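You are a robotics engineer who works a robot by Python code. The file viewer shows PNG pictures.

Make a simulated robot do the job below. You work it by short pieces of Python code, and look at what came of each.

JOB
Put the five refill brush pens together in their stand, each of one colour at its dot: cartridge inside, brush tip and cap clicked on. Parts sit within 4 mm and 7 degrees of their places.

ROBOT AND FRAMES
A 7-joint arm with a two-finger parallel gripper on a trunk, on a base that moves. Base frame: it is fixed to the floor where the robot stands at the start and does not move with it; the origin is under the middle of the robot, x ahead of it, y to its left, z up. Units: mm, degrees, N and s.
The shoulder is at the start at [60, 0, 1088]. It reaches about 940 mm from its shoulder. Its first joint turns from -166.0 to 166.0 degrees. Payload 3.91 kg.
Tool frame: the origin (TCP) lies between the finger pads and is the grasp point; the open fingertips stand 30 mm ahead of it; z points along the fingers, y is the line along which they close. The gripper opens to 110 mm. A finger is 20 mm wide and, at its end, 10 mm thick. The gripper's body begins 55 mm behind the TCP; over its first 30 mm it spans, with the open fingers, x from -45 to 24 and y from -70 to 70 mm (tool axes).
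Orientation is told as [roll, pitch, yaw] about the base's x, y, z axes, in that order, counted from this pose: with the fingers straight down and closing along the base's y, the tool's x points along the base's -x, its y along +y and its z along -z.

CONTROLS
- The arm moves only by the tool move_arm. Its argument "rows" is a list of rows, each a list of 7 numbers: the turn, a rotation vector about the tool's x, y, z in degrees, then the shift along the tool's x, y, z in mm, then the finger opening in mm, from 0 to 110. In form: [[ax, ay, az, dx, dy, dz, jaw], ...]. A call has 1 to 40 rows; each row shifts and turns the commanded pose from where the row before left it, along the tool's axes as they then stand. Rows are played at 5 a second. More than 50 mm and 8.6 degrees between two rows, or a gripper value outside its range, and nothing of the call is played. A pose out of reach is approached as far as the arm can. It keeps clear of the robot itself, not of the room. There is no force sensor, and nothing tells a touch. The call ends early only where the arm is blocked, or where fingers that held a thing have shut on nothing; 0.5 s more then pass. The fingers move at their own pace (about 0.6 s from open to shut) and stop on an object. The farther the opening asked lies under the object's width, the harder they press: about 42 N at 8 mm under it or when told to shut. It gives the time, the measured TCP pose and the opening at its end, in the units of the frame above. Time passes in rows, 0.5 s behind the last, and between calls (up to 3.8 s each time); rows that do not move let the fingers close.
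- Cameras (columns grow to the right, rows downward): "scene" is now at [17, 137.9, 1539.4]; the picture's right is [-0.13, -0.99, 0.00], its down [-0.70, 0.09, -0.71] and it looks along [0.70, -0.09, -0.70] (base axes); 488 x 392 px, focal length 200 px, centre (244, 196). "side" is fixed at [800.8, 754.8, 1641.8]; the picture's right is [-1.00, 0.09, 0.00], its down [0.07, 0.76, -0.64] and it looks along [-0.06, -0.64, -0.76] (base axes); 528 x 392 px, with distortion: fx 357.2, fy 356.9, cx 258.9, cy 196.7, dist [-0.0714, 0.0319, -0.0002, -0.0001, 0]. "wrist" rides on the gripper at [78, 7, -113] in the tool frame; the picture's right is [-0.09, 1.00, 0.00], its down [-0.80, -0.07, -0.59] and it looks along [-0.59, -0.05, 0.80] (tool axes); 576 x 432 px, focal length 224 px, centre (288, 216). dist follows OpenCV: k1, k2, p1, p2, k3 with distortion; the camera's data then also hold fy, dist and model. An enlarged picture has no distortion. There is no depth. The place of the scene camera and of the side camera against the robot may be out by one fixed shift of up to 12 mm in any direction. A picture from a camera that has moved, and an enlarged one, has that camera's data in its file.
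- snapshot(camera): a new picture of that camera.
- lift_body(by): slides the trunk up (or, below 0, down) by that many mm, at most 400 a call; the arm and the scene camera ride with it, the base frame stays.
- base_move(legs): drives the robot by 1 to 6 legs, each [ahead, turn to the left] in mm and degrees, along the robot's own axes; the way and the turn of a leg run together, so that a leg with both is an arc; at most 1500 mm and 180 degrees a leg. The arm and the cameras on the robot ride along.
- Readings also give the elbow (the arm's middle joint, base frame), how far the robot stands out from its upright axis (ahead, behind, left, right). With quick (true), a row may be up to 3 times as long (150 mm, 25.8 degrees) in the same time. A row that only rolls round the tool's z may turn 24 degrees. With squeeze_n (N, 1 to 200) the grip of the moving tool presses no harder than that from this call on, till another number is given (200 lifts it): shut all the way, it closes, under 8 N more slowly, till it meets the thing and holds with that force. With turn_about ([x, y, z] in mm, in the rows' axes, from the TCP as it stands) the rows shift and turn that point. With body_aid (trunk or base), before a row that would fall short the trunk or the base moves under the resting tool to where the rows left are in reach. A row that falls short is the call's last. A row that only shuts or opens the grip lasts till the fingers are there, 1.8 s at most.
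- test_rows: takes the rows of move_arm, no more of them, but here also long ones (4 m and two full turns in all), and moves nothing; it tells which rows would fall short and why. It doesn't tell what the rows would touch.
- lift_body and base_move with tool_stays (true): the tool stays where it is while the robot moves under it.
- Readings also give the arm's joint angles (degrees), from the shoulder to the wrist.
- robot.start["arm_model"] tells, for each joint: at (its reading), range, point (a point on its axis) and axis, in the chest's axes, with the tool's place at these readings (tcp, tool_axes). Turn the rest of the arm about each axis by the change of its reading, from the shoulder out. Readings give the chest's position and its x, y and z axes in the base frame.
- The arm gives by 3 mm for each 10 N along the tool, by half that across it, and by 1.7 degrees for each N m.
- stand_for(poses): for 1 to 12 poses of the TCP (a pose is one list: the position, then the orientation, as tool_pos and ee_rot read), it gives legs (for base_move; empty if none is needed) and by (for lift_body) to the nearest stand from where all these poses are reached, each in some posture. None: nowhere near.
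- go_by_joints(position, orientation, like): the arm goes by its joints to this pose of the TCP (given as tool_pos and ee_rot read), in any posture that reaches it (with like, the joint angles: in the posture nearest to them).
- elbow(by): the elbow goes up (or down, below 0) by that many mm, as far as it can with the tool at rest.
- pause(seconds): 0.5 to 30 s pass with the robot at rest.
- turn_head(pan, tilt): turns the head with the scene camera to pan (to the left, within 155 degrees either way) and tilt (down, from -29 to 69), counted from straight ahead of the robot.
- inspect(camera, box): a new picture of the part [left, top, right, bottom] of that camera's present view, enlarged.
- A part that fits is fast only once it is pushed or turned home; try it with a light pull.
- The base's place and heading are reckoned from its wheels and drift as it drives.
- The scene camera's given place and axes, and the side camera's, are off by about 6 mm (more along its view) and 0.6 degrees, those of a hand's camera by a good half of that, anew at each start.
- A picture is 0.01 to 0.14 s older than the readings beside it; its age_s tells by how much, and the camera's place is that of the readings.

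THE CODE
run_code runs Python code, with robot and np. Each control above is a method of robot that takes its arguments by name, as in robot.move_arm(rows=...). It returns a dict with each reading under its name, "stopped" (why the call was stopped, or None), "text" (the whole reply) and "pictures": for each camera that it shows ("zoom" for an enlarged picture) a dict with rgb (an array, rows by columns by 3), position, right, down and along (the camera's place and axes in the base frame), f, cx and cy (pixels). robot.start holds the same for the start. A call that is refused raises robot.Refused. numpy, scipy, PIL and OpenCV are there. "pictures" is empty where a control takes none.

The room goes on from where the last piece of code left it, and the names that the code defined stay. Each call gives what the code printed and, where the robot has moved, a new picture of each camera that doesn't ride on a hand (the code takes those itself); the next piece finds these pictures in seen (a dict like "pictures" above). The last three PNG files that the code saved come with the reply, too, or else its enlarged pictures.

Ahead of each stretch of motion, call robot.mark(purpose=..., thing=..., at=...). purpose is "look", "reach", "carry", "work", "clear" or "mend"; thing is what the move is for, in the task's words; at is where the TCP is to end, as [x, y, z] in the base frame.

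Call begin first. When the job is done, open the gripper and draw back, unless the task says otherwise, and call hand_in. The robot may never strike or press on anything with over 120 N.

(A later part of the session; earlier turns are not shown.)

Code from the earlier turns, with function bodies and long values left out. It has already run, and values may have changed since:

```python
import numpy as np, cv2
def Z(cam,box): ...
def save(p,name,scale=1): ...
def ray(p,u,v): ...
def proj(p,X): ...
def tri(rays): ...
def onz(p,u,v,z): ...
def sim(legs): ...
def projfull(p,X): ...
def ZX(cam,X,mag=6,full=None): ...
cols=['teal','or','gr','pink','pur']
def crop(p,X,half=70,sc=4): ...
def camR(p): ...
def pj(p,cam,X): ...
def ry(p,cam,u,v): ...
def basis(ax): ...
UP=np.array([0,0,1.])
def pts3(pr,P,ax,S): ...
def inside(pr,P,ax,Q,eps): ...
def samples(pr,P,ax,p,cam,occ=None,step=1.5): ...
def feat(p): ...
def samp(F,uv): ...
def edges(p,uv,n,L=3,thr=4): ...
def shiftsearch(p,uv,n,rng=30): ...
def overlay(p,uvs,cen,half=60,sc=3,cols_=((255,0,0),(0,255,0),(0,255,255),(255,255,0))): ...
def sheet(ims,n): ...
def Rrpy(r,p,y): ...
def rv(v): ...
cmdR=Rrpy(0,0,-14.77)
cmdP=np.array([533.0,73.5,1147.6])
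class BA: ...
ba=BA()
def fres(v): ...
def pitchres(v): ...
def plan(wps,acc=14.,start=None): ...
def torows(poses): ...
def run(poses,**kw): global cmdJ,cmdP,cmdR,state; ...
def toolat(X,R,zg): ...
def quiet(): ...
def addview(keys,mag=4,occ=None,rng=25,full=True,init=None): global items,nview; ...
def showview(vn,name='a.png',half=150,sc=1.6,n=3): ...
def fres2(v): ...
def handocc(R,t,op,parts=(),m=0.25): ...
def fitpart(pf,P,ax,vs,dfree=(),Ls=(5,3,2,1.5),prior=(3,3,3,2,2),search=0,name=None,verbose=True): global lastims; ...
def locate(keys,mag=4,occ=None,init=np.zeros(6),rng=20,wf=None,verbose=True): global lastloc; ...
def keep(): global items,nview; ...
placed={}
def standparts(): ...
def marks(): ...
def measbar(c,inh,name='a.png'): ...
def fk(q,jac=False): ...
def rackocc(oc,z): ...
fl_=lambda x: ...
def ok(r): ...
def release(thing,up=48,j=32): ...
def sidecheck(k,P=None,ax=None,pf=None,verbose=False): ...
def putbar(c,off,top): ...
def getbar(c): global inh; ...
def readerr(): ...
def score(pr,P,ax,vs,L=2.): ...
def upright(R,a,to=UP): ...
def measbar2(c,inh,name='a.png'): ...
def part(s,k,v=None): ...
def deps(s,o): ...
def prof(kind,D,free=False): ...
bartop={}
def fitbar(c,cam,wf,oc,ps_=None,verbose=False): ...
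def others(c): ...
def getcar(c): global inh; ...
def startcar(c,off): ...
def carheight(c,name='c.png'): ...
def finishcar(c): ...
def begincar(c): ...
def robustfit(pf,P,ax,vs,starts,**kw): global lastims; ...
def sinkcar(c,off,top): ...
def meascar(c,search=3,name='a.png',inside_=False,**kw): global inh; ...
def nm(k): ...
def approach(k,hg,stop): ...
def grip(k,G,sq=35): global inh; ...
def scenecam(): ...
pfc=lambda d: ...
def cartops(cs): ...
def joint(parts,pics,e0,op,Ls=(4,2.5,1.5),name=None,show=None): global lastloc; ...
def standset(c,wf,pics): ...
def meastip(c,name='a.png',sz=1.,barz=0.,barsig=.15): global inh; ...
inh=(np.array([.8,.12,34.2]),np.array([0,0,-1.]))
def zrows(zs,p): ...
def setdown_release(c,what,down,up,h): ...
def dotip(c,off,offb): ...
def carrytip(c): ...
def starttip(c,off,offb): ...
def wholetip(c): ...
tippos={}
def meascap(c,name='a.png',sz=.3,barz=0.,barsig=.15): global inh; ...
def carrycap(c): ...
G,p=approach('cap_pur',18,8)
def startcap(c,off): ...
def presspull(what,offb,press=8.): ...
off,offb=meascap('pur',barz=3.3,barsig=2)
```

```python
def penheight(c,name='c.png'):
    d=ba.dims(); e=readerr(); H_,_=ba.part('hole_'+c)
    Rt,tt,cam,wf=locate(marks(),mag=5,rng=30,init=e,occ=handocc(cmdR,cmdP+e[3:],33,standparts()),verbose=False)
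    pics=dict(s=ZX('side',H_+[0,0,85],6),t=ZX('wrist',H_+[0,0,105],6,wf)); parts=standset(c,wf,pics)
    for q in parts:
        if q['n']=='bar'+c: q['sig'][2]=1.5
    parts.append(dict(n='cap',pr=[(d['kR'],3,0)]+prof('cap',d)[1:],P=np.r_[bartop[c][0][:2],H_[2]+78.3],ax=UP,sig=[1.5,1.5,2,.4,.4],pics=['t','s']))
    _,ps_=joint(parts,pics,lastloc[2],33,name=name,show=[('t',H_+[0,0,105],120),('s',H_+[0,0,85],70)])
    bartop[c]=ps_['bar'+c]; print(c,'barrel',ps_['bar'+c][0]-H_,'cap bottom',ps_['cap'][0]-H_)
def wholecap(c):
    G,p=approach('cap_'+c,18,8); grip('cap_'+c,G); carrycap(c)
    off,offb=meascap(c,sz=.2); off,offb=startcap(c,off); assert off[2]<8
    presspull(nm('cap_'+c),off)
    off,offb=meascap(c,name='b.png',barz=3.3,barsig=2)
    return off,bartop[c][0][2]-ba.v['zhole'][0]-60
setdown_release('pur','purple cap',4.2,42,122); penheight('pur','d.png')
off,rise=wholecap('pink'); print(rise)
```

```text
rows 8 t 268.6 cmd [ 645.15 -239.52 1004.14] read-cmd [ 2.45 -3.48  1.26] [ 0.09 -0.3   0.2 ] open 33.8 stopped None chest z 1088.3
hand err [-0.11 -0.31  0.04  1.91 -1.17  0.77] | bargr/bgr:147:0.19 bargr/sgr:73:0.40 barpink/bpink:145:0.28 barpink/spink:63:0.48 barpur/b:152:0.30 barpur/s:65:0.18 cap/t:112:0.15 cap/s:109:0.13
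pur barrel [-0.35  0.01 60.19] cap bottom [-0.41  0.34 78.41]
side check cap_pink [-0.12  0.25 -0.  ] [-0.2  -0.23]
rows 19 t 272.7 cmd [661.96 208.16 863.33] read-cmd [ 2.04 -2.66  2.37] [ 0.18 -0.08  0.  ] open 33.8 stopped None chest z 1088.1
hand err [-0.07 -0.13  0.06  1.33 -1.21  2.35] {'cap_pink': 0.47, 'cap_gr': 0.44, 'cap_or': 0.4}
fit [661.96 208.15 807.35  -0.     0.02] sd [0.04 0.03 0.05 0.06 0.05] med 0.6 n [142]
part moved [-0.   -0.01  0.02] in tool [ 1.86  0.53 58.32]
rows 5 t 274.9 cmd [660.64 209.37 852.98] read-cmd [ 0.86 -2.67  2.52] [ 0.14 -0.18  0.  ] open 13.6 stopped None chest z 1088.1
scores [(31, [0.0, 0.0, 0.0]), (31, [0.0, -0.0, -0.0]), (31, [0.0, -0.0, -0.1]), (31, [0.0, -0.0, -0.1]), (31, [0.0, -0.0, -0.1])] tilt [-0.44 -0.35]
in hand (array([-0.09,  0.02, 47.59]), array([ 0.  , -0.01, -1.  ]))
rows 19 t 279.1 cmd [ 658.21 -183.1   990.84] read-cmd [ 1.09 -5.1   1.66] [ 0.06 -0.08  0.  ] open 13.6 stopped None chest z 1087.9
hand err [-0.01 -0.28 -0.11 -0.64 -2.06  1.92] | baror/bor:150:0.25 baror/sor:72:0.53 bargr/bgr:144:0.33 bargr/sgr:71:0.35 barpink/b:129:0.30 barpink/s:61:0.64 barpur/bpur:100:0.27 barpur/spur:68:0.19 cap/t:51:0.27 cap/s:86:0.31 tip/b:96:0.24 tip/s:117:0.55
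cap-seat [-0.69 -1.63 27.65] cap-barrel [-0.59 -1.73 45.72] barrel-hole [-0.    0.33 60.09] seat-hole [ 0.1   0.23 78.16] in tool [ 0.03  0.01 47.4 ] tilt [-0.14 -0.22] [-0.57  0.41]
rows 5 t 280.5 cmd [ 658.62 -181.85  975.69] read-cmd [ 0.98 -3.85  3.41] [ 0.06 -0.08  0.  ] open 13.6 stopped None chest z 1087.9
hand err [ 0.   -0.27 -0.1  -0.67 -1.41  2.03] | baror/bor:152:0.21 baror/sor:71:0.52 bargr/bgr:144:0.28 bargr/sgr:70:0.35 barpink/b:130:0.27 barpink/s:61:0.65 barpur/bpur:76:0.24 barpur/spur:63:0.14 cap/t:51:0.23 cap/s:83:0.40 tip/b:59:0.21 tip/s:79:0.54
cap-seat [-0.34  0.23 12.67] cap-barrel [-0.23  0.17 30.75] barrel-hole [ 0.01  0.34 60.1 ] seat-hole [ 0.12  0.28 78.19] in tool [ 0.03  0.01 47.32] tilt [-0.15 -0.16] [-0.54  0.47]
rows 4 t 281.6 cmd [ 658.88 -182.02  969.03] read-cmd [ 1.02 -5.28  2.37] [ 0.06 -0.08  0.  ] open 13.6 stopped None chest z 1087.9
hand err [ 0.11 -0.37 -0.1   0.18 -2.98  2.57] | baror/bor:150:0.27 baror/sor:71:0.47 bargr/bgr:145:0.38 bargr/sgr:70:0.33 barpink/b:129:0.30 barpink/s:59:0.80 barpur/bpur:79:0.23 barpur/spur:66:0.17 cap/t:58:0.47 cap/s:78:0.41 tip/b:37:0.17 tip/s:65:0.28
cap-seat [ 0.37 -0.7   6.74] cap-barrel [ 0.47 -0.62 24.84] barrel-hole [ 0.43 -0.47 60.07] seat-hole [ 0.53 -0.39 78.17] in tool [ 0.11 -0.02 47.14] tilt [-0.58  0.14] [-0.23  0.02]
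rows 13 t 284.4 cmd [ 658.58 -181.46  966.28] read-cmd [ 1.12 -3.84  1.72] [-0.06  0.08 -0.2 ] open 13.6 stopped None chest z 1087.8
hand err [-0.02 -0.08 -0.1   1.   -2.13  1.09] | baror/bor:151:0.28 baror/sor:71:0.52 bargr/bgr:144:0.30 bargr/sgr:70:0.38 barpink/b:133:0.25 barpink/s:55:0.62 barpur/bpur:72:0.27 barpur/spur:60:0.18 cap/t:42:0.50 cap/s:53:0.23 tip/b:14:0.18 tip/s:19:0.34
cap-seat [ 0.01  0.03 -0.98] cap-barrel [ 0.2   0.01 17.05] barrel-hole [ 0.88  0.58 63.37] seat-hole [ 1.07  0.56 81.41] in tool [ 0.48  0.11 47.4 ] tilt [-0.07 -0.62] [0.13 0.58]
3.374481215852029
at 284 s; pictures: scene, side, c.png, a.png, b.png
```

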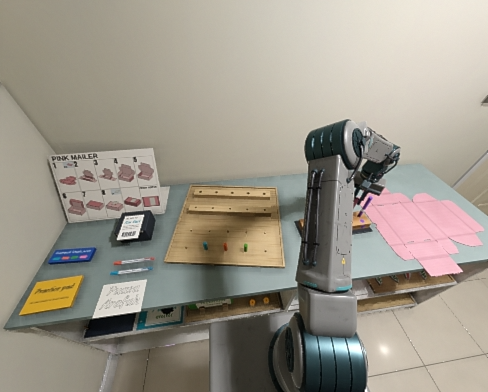

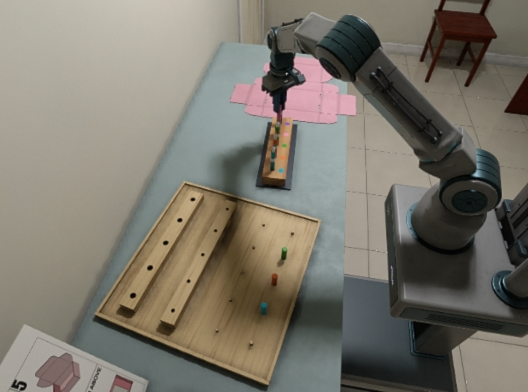

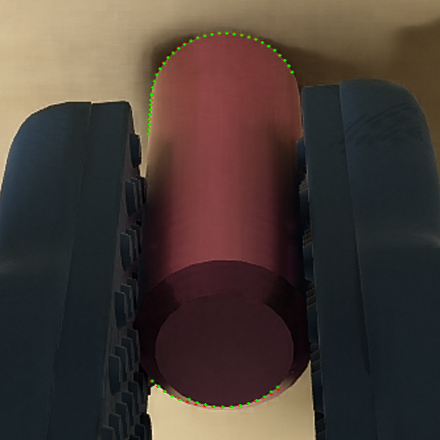

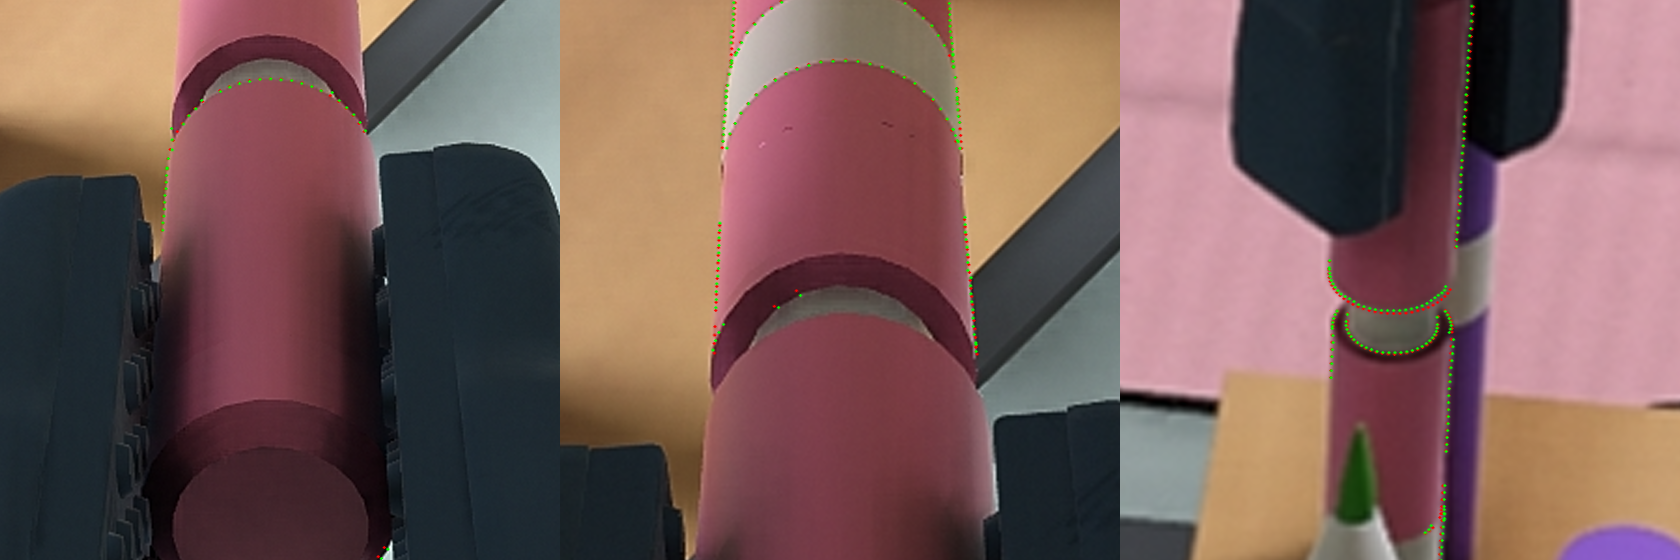

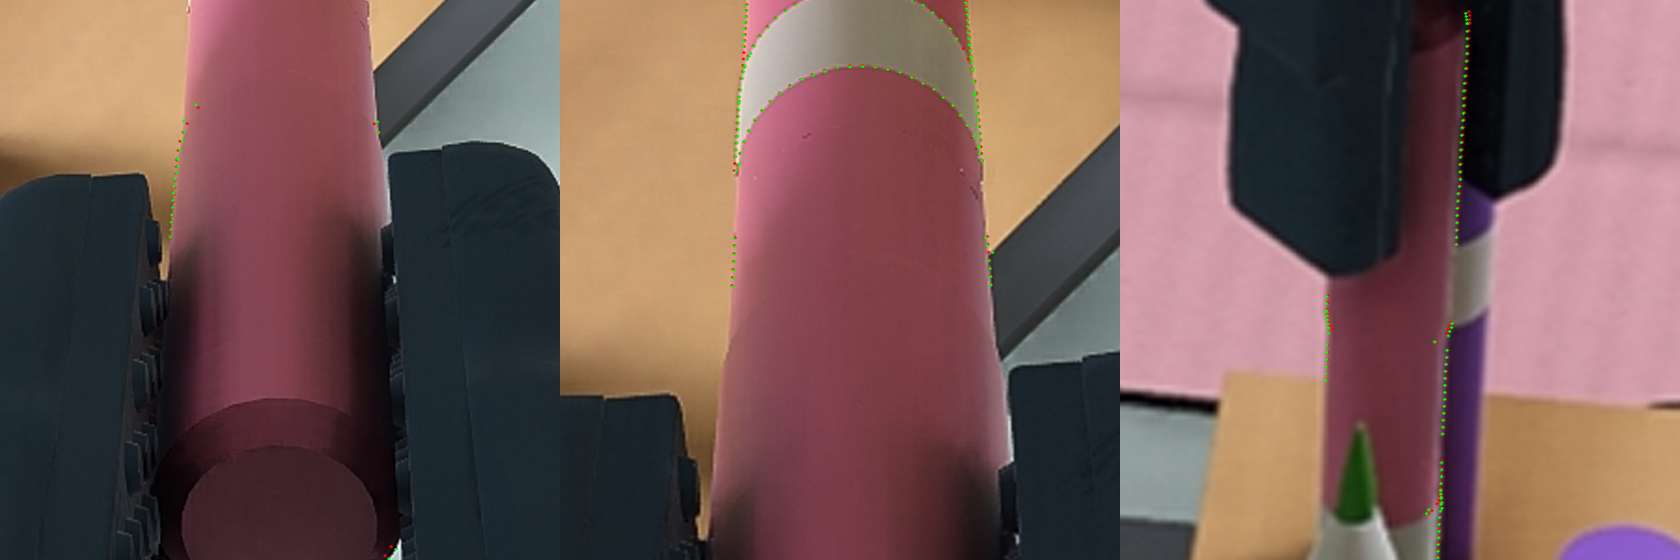

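```python
setdown_release('pink','pink cap',4.3,43,122); penheight('pink','d.png')
off,rise=wholecap('gr'); print(rise)
```

```text
rows 8 t 286.5 cmd [ 658.58 -181.46 1004.98] read-cmd [ 3.52 -4.94  3.82] [-0.06  0.08  0.  ] open 33.4 stopped None chest z 1088.2
hand err [-0.14  0.01 -0.08  2.41 -2.43  1.77] | baror/bor:147:0.22 baror/sor:70:0.57 bargr/bgr:140:0.25 bargr/sgr:70:0.40 barpink/b:151:0.23 barpink/s:65:0.71 barpur/bpur:96:0.23 barpur/spur:64:0.16 cap/t:111:0.46 cap/s:100:0.58
pink barrel [-0.01  0.47 60.38] cap bottom [-0.02  0.6  78.43]
side check cap_gr [-0.16  0.04 -0.  ] [-0.15 -0.28]
rows 19 t 290.8 cmd [695.19 280.89 863.33] read-cmd [-1.29 -3.09  2.77] [-0.03 -0.09 -0.2 ] open 33.4 stopped None chest z 1088.9
hand err [-0.09 -0.17 -0.08 -1.09 -1.53  2.3 ] {'cap_gr': 0.36, 'cap_or': 0.54, 'cap_teal': 0.19}
fit [695.19 280.89 807.35   0.01   0.01] sd [0.04 0.03 0.05 0.06 0.05] med 0.38 n [147]
part moved [-0.    0.01  0.02] in tool [-0.3   1.84 58.28]
rows 5 t 292.5 cmd [696.28 282.42 853.03] read-cmd [ 1.52 -2.62  3.07] [-0.13 -0.06 -0.2 ] open 13.4 stopped None chest z 1088.9
scores [(29, [0.0, 0.0, 0.0]), (29, [0.0, -0.0, -0.1]), (28, [-0.0, 0.0, 0.0]), (28, [-0.0, 0.0, 0.0]), (28, [0.0, 0.0, -0.0])] tilt [-0.12  0.5 ]
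in hand (array([ 1.7 ,  0.05, 47.67]), array([ 0.  ,  0.01, -1.  ]))
rows 19 t 296.8 cmd [ 671.5  -127.39  990.92] read-cmd [-0.   -1.11  3.18] [0.  0.  0.1] open 13.4 stopped None chest z 1088.4
hand err [ 0.03 -0.04  0.09 -0.08 -0.71  2.73] | barteal/bteal:151:0.20 barteal/steal:155:0.40 baror/bor:146:0.34 baror/sor:67:0.61 bargr/b:127:0.21 bargr/s:66:0.43 barpink/bpink:105:0.28 barpink/spink:60:0.41 barpur/bpur:154:0.30 barpur/spur:26:0.20 cap/t:63:0.30 cap/s:83:0.34 tip/b:94:0.20 tip/s:115:0.42
cap-seat [ 0.08  0.6  28.38] cap-barrel [ 0.21  0.48 46.47] barrel-hole [-0.43  0.01 59.92] seat-hole [-0.3  -0.1  78.01] in tool [ 1.62  0.06 47.7 ] tilt [-0.5   0.03] [-0.36  0.49]
rows 5 t 298.1 cmd [ 671.3  -127.95  975.04] read-cmd [ 1.5  -1.75  2.26] [0.16 0.12 0.2 ] open 13.4 stopped None chest z 1088.4
hand err [ 0.06 -0.09  0.14  1.28 -0.44  2.83] | barteal/bteal:152:0.26 barteal/steal:155:0.46 baror/bor:146:0.31 baror/sor:68:0.57 bargr/b:129:0.20 bargr/s:66:0.49 barpink/bpink:92:0.16 barpink/spink:56:0.34 barpur/bpur:154:0.31 barpur/spur:10:0.29 cap/t:52:0.26 cap/s:83:0.35 tip/b:64:0.21 tip/s:80:0.47
cap-seat [ 1.28  0.42 12.67] cap-barrel [ 1.38  0.29 30.74] barrel-hole [-0.42 -0.04 59.92] seat-hole [-0.31 -0.16 77.99] in tool [ 1.66  0.06 47.66] tilt [-0.1  -0.17] [-0.37  0.44]
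rows 4 t 299.4 cmd [ 670.35 -128.27  968.37] read-cmd [ 0.05 -3.53  4.03] [0.08 0.06 0.2 ] open 13.4 stopped None chest z 1088.4
hand err [ 0.04  0.02  0.11  0.65 -1.11  2.26] | barteal/bteal:153:0.21 barteal/steal:153:0.35 baror/bor:145:0.31 baror/sor:67:0.56 bargr/b:133:0.20 bargr/s:67:0.45 barpink/bpink:73:0.23 barpink/spink:53:0.70 barpur/bpur:156:0.32 cap/t:54:0.53 cap/s:77:0.56 tip/b:26:0.27 tip/s:58:0.21
cap-seat [-0.35 -0.39  5.48] cap-barrel [-0.15 -0.54 23.49] barrel-hole [-0.58 -0.15 59.93] seat-hole [-0.38 -0.3  77.94] in tool [ 1.72  0.07 47.66] tilt [ 0.04 -0.23] [-0.47  0.42]
rows 13 t 302.2 cmd [ 670.63 -127.96  966.89] read-cmd [ 0.67 -4.14  2.61] [0.  0.  0.1] open 13.4 stopped None chest z 1088.8
hand err [ 0.02 -0.07  0.1   0.71 -1.16  1.72] | barteal/bteal:153:0.22 barteal/steal:156:0.38 baror/bor:147:0.28 baror/sor:69:0.61 bargr/b:132:0.21 bargr/s:65:0.39 barpink/bpink:75:0.22 barpink/spink:51:0.68 barpur/bpur:156:0.33 cap/t:39:0.62 cap/s:64:0.79 tip/b:16:0.26 tip/s:25:0.32
cap-seat [-0.13  0.11 -0.03] cap-barrel [ 0.02 -0.02 18.18] barrel-hole [-0.34 -0.44 63.21] seat-hole [-0.19 -0.58 81.43] in tool [ 1.71  0.07 47.66] tilt [-0.06 -0.2 ] [-0.34  0.33]
3.214953674172193
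at 302 s; pictures: scene, side, c.png, a.png, b.png
```

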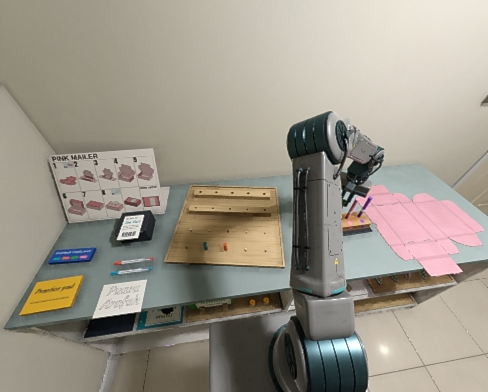

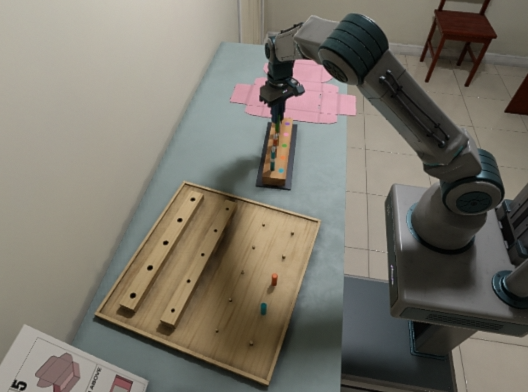

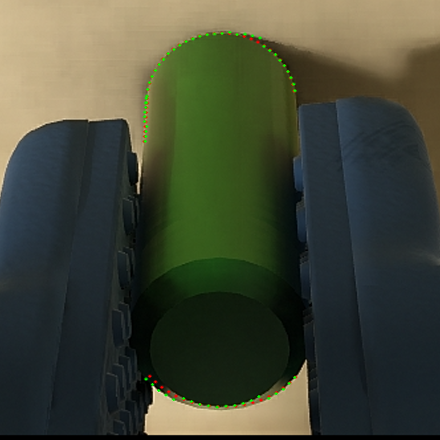

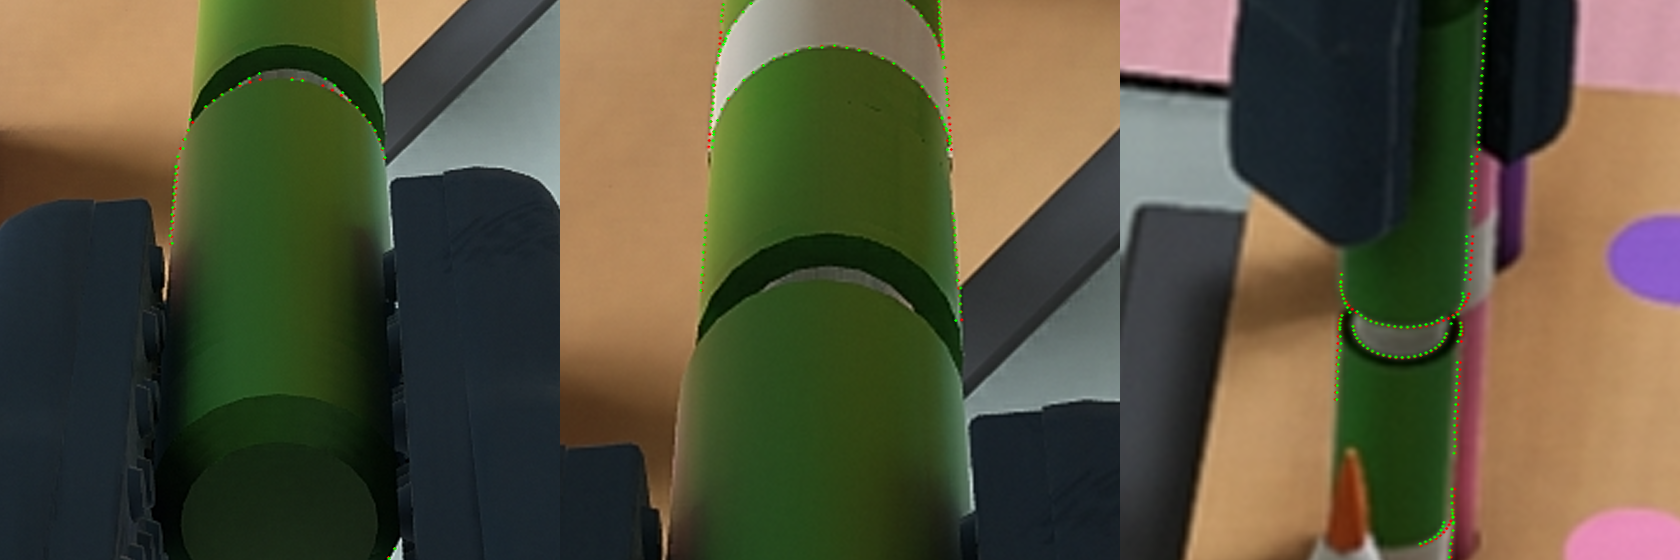

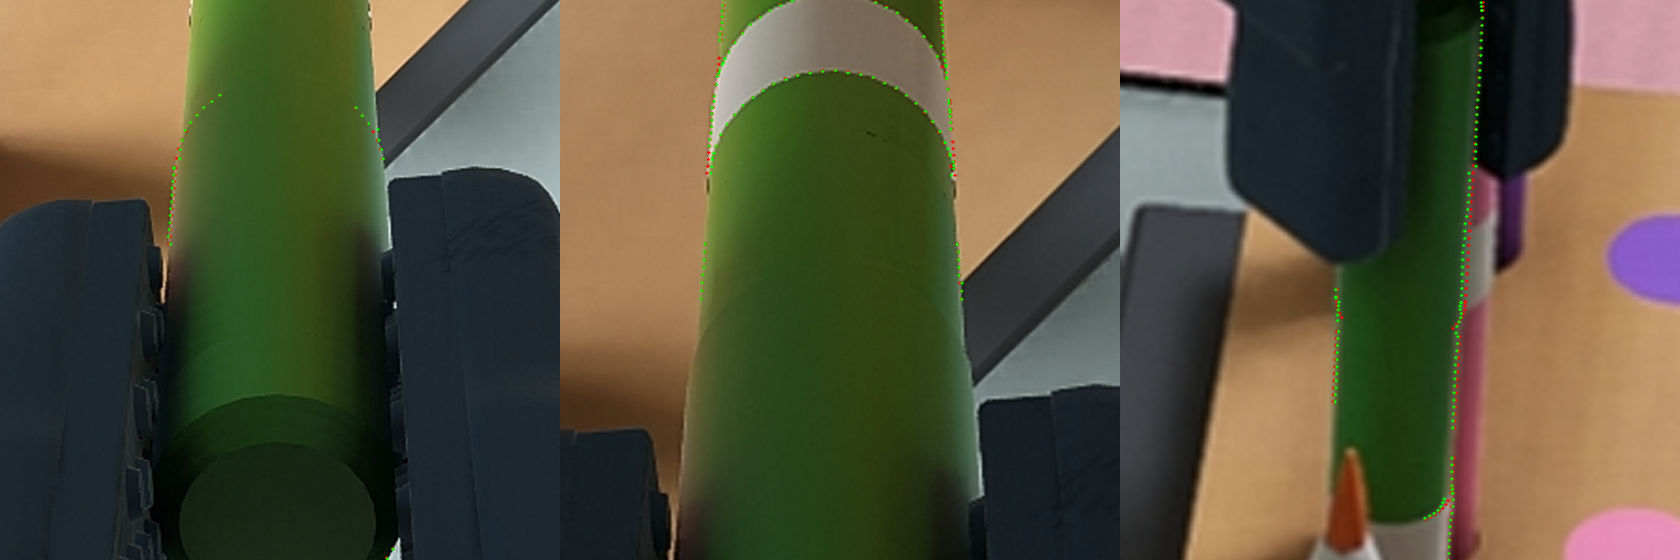

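```python
setdown_release('gr','green cap',4.2,42,122); penheight('gr','d.png')
off,rise=wholecap('or'); print(rise)
```

```text
rows 8 t 304.4 cmd [ 670.63 -127.96 1004.69] read-cmd [ 0.87 -3.04  2.91] [0.08 0.06 0.2 ] open 33.4 stopped None chest z 1088.8
hand err [ 0.03 -0.04  0.12  0.9  -0.92  2.94] | barteal/bteal:150:0.22 barteal/steal:156:0.40 baror/bor:143:0.27 baror/sor:68:0.55 bargr/b:149:0.24 bargr/s:68:0.42 barpink/bpink:98:0.29 barpink/spink:57:0.52 barpur/bpur:67:0.33 barpur/spur:65:0.23 cap/t:109:0.27 cap/s:110:0.27
gr barrel [-0.12 -0.12 59.78] cap bottom [-0.01 -0.13 77.79]
side check cap_or [-0.3  -0.27 -0.  ] [-0.19 -0.17]
rows 20 t 308.9 cmd [728.44 353.56 863.33] read-cmd [ 1.26 -3.26  3.57] [ 0.02 -0.32  0.  ] open 33.4 stopped None chest z 1088.8
hand err [-0.07 -0.28 -0.18  1.1  -1.18  3.18] {'cap_or': 0.4, 'cap_teal': 0.27}
fit [728.43 353.58 807.36   0.03   0.01] sd [0.04 0.03 0.05 0.06 0.05] med 0.43 n [145]
part moved [-0.01  0.01  0.03] in tool [ 1.68  0.86 59.14]
rows 5 t 310.6 cmd [727.33 354.74 852.15] read-cmd [-0.03 -2.74  3.35] [ 0.02 -0.32  0.  ] open 13.3 stopped None chest z 1088.8
scores [(31, [0.0, 0.0, 0.0]), (31, [0.0, -0.0, -0.0]), (31, [0.0, -0.0, -0.1]), (31, [0.0, -0.0, -0.1]), (31, [0.1, -0.0, -0.1])] tilt [0.05 0.48]
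in hand (array([-0.17, -0.03, 47.41]), array([ 0.  ,  0.01, -1.  ]))
rows 20 t 314.9 cmd [683.12 -70.4  990.66] read-cmd [ 0.98 -3.8  -0.06] [ 0.25 -0.19  0.2 ] open 13.3 stopped None chest z 1088.7
hand err [ 0.1  -0.46  0.14 -0.09 -1.66  0.58] | barteal/bteal:148:0.52 barteal/steal:158:0.45 baror/b:124:0.27 baror/s:64:0.64 bargr/bgr:102:0.41 bargr/sgr:77:0.36 barpink/bpink:157:0.30 barpink/spink:14:1.87 cap/t:44:0.44 cap/s:83:0.31 tip/b:96:0.31 tip/s:116:0.75
cap-seat [ 0.38 -1.73 26.05] cap-barrel [ 0.43 -1.82 44.12] barrel-hole [-0.16  0.34 60.09] seat-hole [-0.11  0.25 78.15] in tool [-0.16 -0.02 47.48] tilt [-0.21 -0.36] [-0.43  0.3 ]
rows 5 t 316.2 cmd [682.63 -68.93 977.1 ] read-cmd [ 0.57 -2.77  1.8 ] [ 0.25 -0.19  0.2 ] open 13.3 stopped None chest z 1088.6
hand err [ 0.14 -0.41  0.16 -0.07 -0.76  1.46] | barteal/bteal:147:0.53 barteal/steal:156:0.46 baror/b:126:0.27 baror/s:64:0.69 bargr/bgr:77:0.33 bargr/sgr:68:0.40 barpink/bpink:158:0.31 cap/t:55:0.24 cap/s:62:0.24 tip/b:61:0.38 tip/s:82:0.74
cap-seat [-0.12  0.69 13.49] cap-barrel [-0.09  0.59 31.53] barrel-hole [-0.15  0.31 60.09] seat-hole [-0.11  0.21 78.12] in tool [-0.18 -0.02 47.41] tilt [-0.17 -0.34] [-0.4   0.27]
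rows 5 t 317.5 cmd [682.72 -69.44 969.61] read-cmd [-0.12 -3.86  1.19] [ 0.17 -0.25  0.2 ] open 13.3 stopped None chest z 1088.7
hand err [ 0.09 -0.45  0.12 -0.27 -1.34  1.96] | barteal/bteal:148:0.55 barteal/steal:157:0.46 baror/b:124:0.23 baror/s:64:0.62 bargr/bgr:72:0.35 bargr/sgr:58:0.39 barpink/bpink:158:0.26 cap/t:48:0.27 cap/s:69:0.30 tip/b:42:0.59 tip/s:65:0.39
cap-seat [-0.23 -0.53  6.56] cap-barrel [-0.21 -0.44 24.64] barrel-hole [-0.14  0.24 60.06] seat-hole [-0.13  0.33 78.15] in tool [-0.13 -0.04 47.32] tilt [-0.17 -0.27] [-0.42  0.22]
rows 13 t 320.4 cmd [682.9  -69.02 967.05] read-cmd [ 0.6  -3.28  1.55] [ 0.2  -0.11  0.2 ] open 13.3 stopped None chest z 1088.6
hand err [ 0.12 -0.29  0.15  0.64 -2.12  2.35] | barteal/bteal:146:0.49 barteal/steal:156:0.43 baror/b:124:0.22 baror/s:62:0.81 bargr/bgr:72:0.41 bargr/sgr:54:0.26 barpink/bpink:156:0.29 cap/t:43:0.87 cap/s:52:0.15 tip/b:19:0.31 tip/s:29:0.43
cap-seat [-0.04 -0.21  1.07] cap-barrel [-0.14  0.09 17.85] barrel-hole [ 0.52 -0.24 64.64] seat-hole [ 0.42  0.06 81.43] in tool [ 0.31 -0.   47.37] tilt [ 0.03 -0.67] [-0.07  0.08]
4.639995624266703
at 320 s; pictures: scene, side, c.png, a.png, b.png
```

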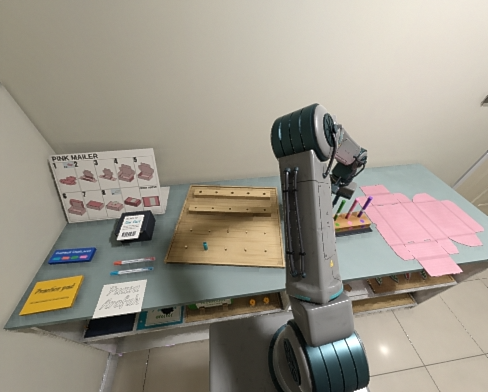

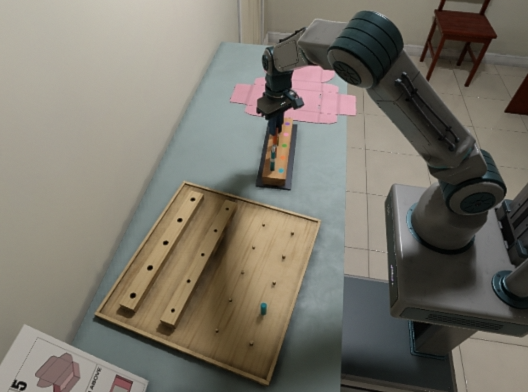

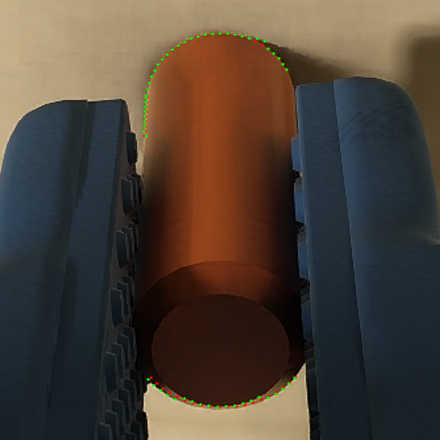

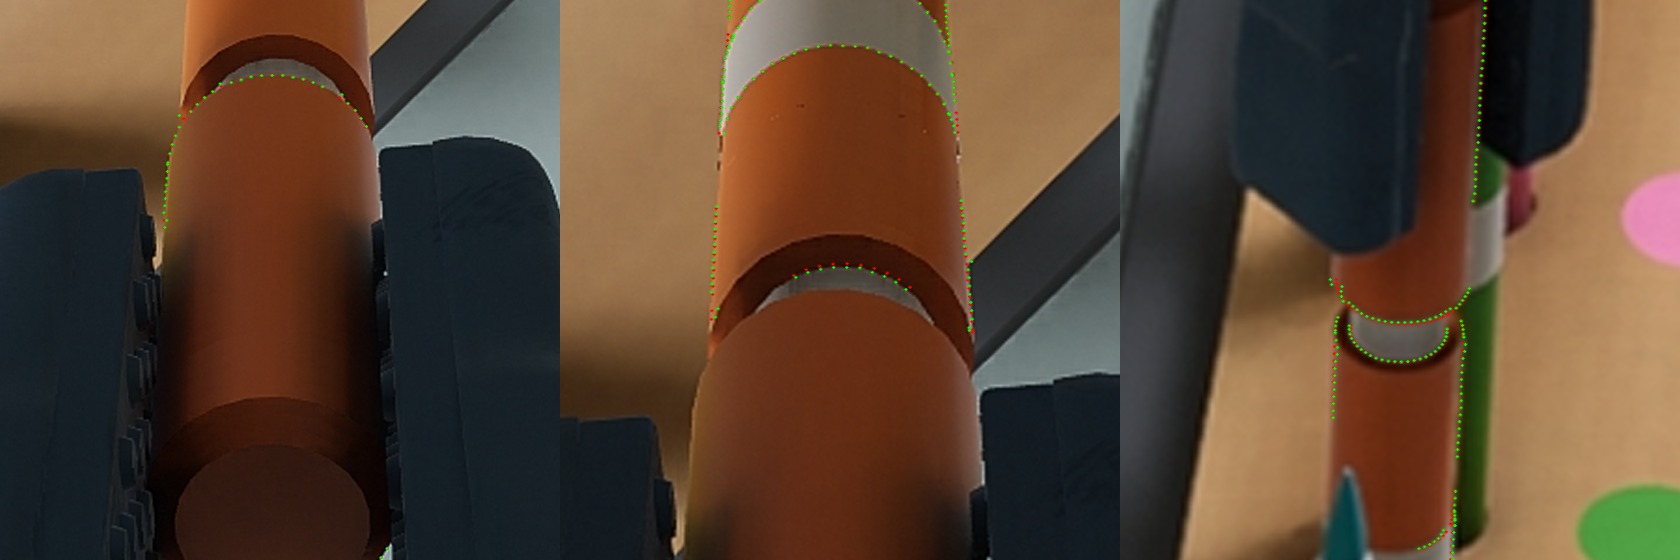

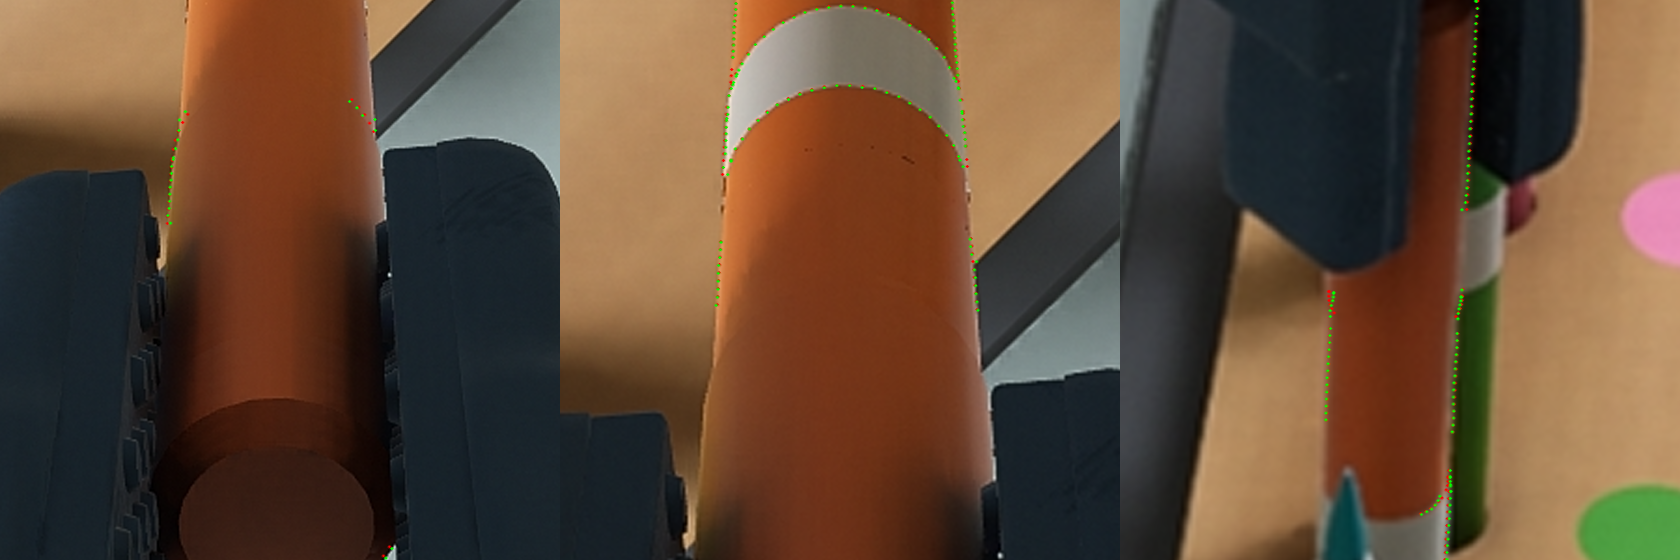

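```python
setdown_release('or','orange cap',5.2,43,122); penheight('or','d.png')
off,rise=wholecap('teal'); print(rise)
```

```text
rows 8 t 322.7 cmd [ 682.9   -69.02 1004.85] read-cmd [ 0.5  -2.48  0.75] [ 0.12 -0.16  0.2 ] open 34.6 stopped None chest z 1086.7
hand err [-0.   -0.28  0.13  0.13 -0.73  1.12] | barteal/bteal:146:0.44 barteal/steal:156:0.44 baror/b:150:0.27 baror/s:67:0.68 bargr/bgr:66:0.49 bargr/sgr:67:0.47 barpink/bpink:67:0.23 barpink/spink:55:0.67 cap/t:112:0.23 cap/s:89:0.54
or barrel [-0.07  0.35 60.23] cap bottom [-0.28  0.61 78.4 ]
side check cap_teal [-0.27 -0.05 -0.  ] [-0.12 -0.13]
rows 20 t 326.9 cmd [761.67 426.19 863.33] read-cmd [ 0.63 -1.79  4.17] [0.  0.  0.1] open 34.6 stopped None chest z 1086.8
hand err [-0.03  0.11  0.    0.67 -0.95  2.98] {'cap_teal': 0.31}
fit [761.68 426.18 807.33  -0.04   0.01] sd [0.04 0.02 0.05 0.06 0.05] med 0.43 n [148]
part moved [ 0.01 -0.01  0.  ] in tool [ 0.7   0.86 58.98]
rows 5 t 328.7 cmd [761.   427.14 852.35] read-cmd [ 0.1  -2.14  2.75] [-0.12 -0.08  0.1 ] open 13.3 stopped None chest z 1086.8
scores [(29, [0.0, 0.0, 0.0]), (28, [0.0, 0.0, -0.1]), (28, [-0.0, 0.0, -0.0]), (28, [-0.0, 0.0, 0.0]), (28, [-0.0, 0.0, 0.1])] tilt [0.23 0.35]
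in hand (array([-0.42,  0.03, 47.85]), array([-0.  ,  0.01, -1.  ]))
rows 20 t 333.0 cmd [695.21 -14.02 991.1 ] read-cmd [ 0.59 -2.38  3.  ] [-0.11 -0.2   0.2 ] open 13.3 stopped None chest z 1086.7
hand err [-0.04 -0.22  0.16 -0.15 -0.82  3.05] | barteal/b:127:0.29 barteal/s:145:0.41 baror/bor:97:0.24 baror/sor:76:0.38 bargr/bgr:154:0.59 bargr/sgr:14:0.11 cap/t:58:0.42 cap/s:70:0.42 tip/b:96:0.30 tip/s:125:0.61
cap-seat [-0.29 -0.73 29.08] cap-barrel [-0.25 -0.79 47.41] barrel-hole [ 0.01 -0.25 59.78] seat-hole [ 0.06 -0.32 78.1 ] in tool [-0.28 -0.01 47.42] tilt [-0.07 -0.15] [-0.23  0.19]
rows 5 t 334.5 cmd [695.37 -13.3  974.51] read-cmd [ 1.23 -2.8   1.99] [-0.11 -0.2   0.2 ] open 13.3 stopped None chest z 1086.7
hand err [-0.11 -0.22  0.13  0.77 -0.82  2.26] | barteal/b:131:0.23 barteal/s:145:0.39 baror/bor:75:0.20 baror/sor:64:0.37 bargr/bgr:157:0.53 cap/t:56:0.30 cap/s:69:0.20 tip/b:63:0.35 tip/s:85:0.62
cap-seat [ 0.83 -0.08 11.8 ] cap-barrel [ 0.87 -0.13 30.06] barrel-hole [-0.   -0.2  59.79] seat-hole [ 0.04 -0.24 78.05] in tool [-0.24  0.03 47.38] tilt [-0.63 -0.  ] [-0.22  0.32]
rows 4 t 335.8 cmd [694.74 -13.24 968.71] read-cmd [ 0.56 -2.86  2.39] [-0.11 -0.2   0.2 ] open 13.3 stopped None chest z 1086.7
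hand err [-0.07 -0.22  0.16  0.33 -1.36  3.17] | barteal/b:130:0.21 barteal/s:144:0.42 baror/bor:68:0.21 baror/sor:51:0.37 bargr/bgr:157:0.48 cap/t:47:0.39 cap/s:69:0.23 tip/b:42:0.49 tip/s:70:0.46
cap-seat [-0.23 -0.51  7.01] cap-barrel [-0.19 -0.54 25.17] barrel-hole [-0.05 -0.22 59.81] seat-hole [-0.01 -0.25 77.96] in tool [-0.21  0.01 47.36] tilt [-0.68 -0.09] [-0.28  0.27]
rows 13 t 338.7 cmd [694.93 -12.83 965.7 ] read-cmd [ 1.37 -2.47  3.8 ] [-0.08 -0.06  0.2 ] open 13.3 stopped None chest z 1086.2
hand err [-0.05 -0.02  0.16  1.27 -1.    2.54] | barteal/b:130:0.22 barteal/s:149:0.43 baror/bor:70:0.27 baror/sor:39:0.29 bargr/bgr:157:0.50 cap/t:41:0.58 cap/s:42:0.25 tip/b:16:0.42 tip/s:26:0.54
cap-seat [-0.02 -0.11 -0.12] cap-barrel [-0.11  0.19 18.28] barrel-hole [ 0.71  0.   63.  ] seat-hole [ 0.62  0.3  81.4 ] in tool [ 0.    0.01 47.41] tilt [-0.21 -0.37] [0.06 0.07]
3.0017196437053144
at 339 s; pictures: scene, side, c.png, a.png, b.png
```

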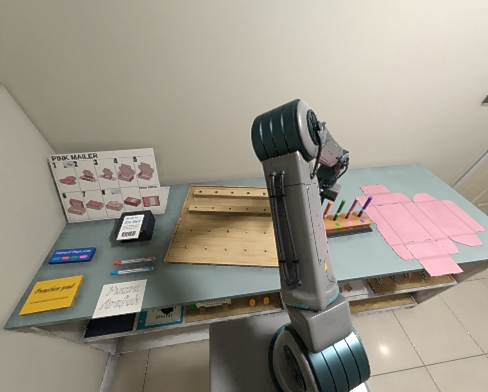

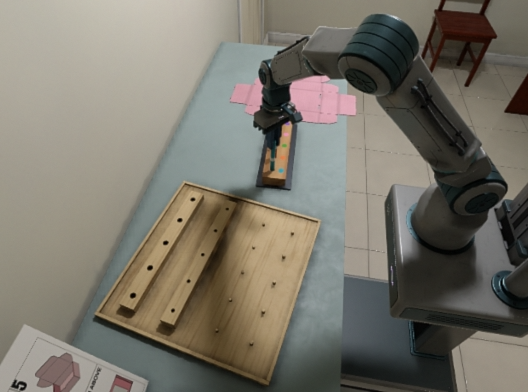

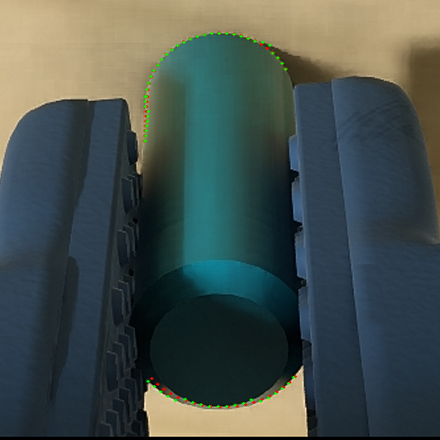

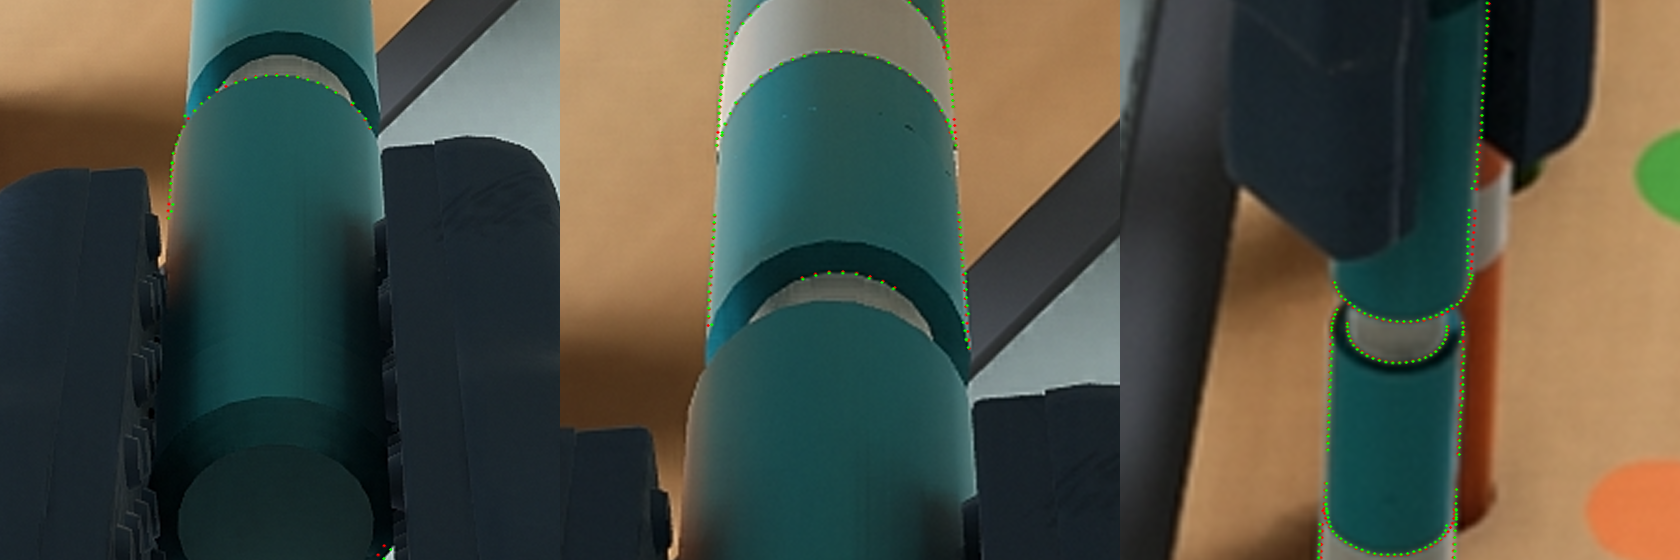

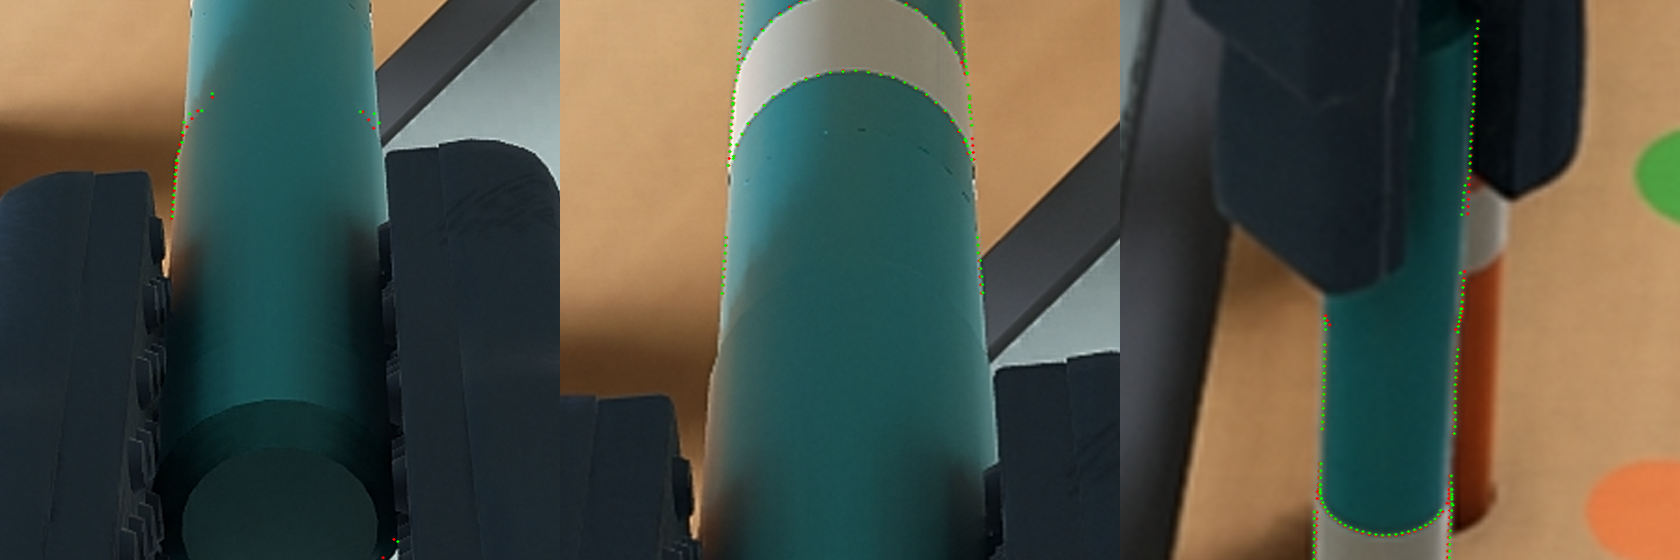

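```python
p=cmdP-[0,0,4]; E=np.array([630,110,1120.])
robot.mark(purpose='clear',thing='teal cap',at=fl_(E))
ps=[(cmdP-[0,0,2.4],cmdR.copy(),0.),(p,cmdR.copy(),0.),(p,cmdR.copy(),0.),(p,cmdR.copy(),34.)]+plan([dict(p=p+[0,0,90],v=30,b=40),dict(p=E,j=110,v=40)],start=(p,cmdR,34.))
ok(run(ps)); placed['teal']=122
d=ba.dims(); Rt,tt,cam,wf=locate(marks(),mag=6,rng=30,init=readerr(),occ=handocc(cmdR,cmdP,110,standparts()))
for c in cols:
    H_,_=ba.part('hole_'+c); oc=handocc(Rt,tt,110,others(c))
    vs=[(ZX('wrist',H_+[0,0,75],5,wf),cam,oc),(ZX('side',H_+[0,0,75],6),ba.cam('side'),oc)]
    B,b_,_=fitpart(lambda d:prof('bar',d)[:-2]+[(d['bR'],15,0)],H_+[0,0,60],UP,vs,verbose=False)
    K,k_,_=fitpart(lambda d:[(d['kR'],3,0)]+prof('cap',d)[1:],H_+[0,0,78.1],UP,vs,verbose=False)
    print(c,'barrel top',B-H_,np.degrees(b_[:2]),'cap bottom',K-H_,np.degrees(k_[:2]))
Hc=ba.part('hole_gr')[0]
save(ZX('wrist',Hc+[0,0,55],2.2,wf)['rgb'][::-1,::-1],'a.png',1.6); save(ZX('scene',Hc+[0,0,50],4),'b.png',1.6); save(ZX('side',Hc+[0,0,50],4),'c.png',1.6)
```

```text
rows 14 t 342.1 cmd [ 630.  110. 1120.] read-cmd [ 0.  -3.2  1.6] [-0.19 -0.25  0.2 ] open 110.1 stopped None chest z 1087.1
hand err [-0.14 -0.1   0.15  0.7  -1.77  1.19] {'dot_teal': 0.14, 'dot_or': 0.1, 'dot_gr': 0.14, 'dot_pink': 0.19, 'dot_pur': 0.06}
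teal barrel top [ 0.36  0.43 60.07] [-0.23  0.48] cap bottom [ 0.59  0.08 78.75] [-0.35  1.14]
or barrel top [-0.17  1.11 61.15] [-0.48  1.01] cap bottom [-0.21  1.51 79.32] [ 0.42 -0.34]
gr barrel top [-0.06  0.22 60.37] [-0.32  0.65] cap bottom [-0.01  0.44 79.59] [0.31 2.24]
pink barrel top [ 0.05  0.96 60.69] [-0.61  1.03] cap bottom [ 0.19  2.57 78.08] [0.58 0.23]
Traceback (most recent call last):
  File "code73", line 11, in <module>
    K,k_,_=fitpart(lambda d:[(d['kR'],3,0)]+prof('cap',d)[1:],H_+[0,0,78.1],UP,vs,verbose=False)
           ~~~~~~~^^^^^^^^^^^^^^^^^^^^^^^^^^^^^^^^^^^^^^^^^^^^^^^^^^^^^^^^^^^^^^^^^^^^^^^^^^^^^^
  File "code18", line 39, in fitpart
    r_=f(x); J=np.array([(f(x+np.eye(len(x))[i]*1e-4)-r_)/1e-4 for i in range(len(x))]).T; w=1/(1+(r_/(L/2))**2)
  File "code18", line 37, in f
    u=un(x); return np.concatenate([(((pj(p,c,pts3(*u,S_))-e)*n).sum(1)+ba.v['bias_'+p['cam']])/s for p,c,S_,e,n,s in ob])
                    ~~~~~~~~~~~~~~^^^^^^^^^^^^^^^^^^^^^^^^^^^^^^^^^^^^^^^^^^^^^^^^^^^^^^^^^^^^^^^^^^^^^^^^^^^^^^^^^^^^^^^^
ValueError: need at least one array to concatenate
at 342 s; pictures: scene, side, 1896_zoom.png, 1897_zoom.png, 1899_zoom.png
```

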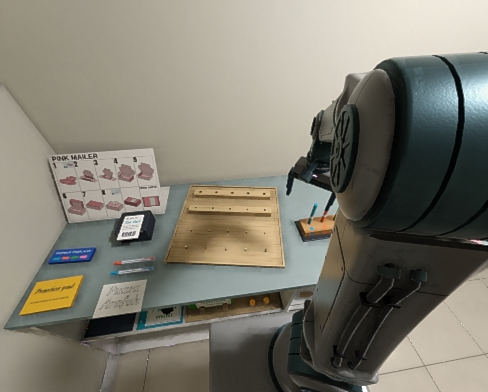

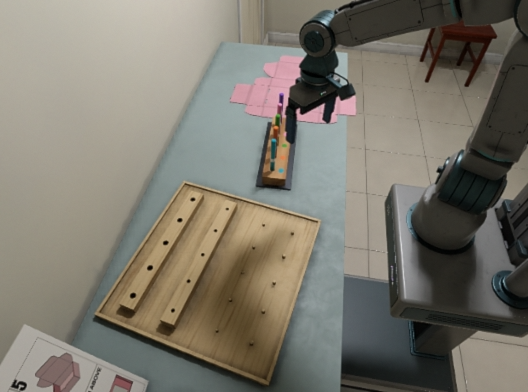

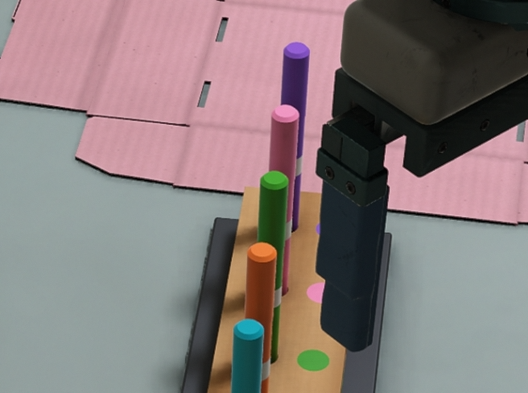

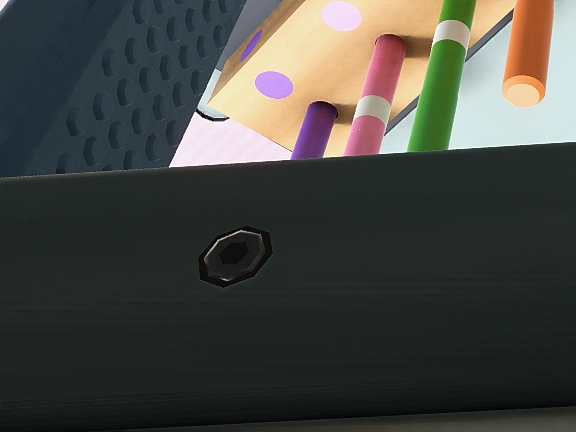

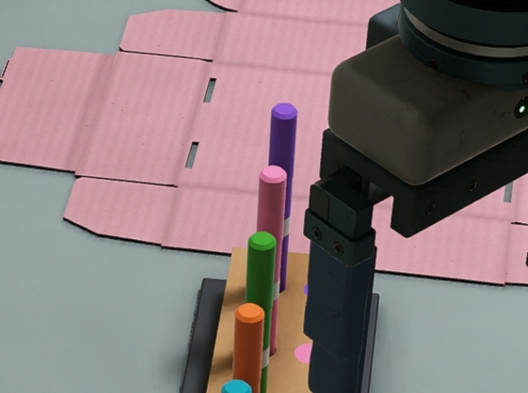

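```python
for c in cols:
    H_,_=ba.part('hole_'+c); oc=handocc(Rt,tt+[0,0,2000],110,others(c))
    K,k_,_=fitpart(lambda d:[(d['kR'],10,0)]+prof('cap',d)[1:],H_+[0,0,78.1],UP,[(ZX('side',H_+[0,0,90],6),ba.cam('side'),oc)],prior=(2,.02,3,.5,.05),verbose=False)
    print(c,'cap offset from its ideal place',K-H_-[0,0,78.1])
Hc=ba.part('hole_gr')[0]
save(np.ascontiguousarray(ZX('wrist',Hc+[0,30,20],3.2,wf)['rgb'][::-1,::-1]),'a.png',1.6); save(ZX('side',Hc+[0,0,50],4),'b.png',1.6)
save(np.hstack([robot.start['pictures']['side']['rgb'],robot.snapshot(camera='side')['pictures']['side']['rgb']]),'c.png',1.4)
```

```text
teal cap offset from its ideal place [ 0.69  0.   -0.34]
or cap offset from its ideal place [-0.34  0.   -0.07]
gr cap offset from its ideal place [-0.07  0.    0.05]
pink cap offset from its ideal place [-0.14  0.    0.02]
pur cap offset from its ideal place [-0.47 -0.    0.26]
at 342 s; pictures: a.png, b.png, c.png
```

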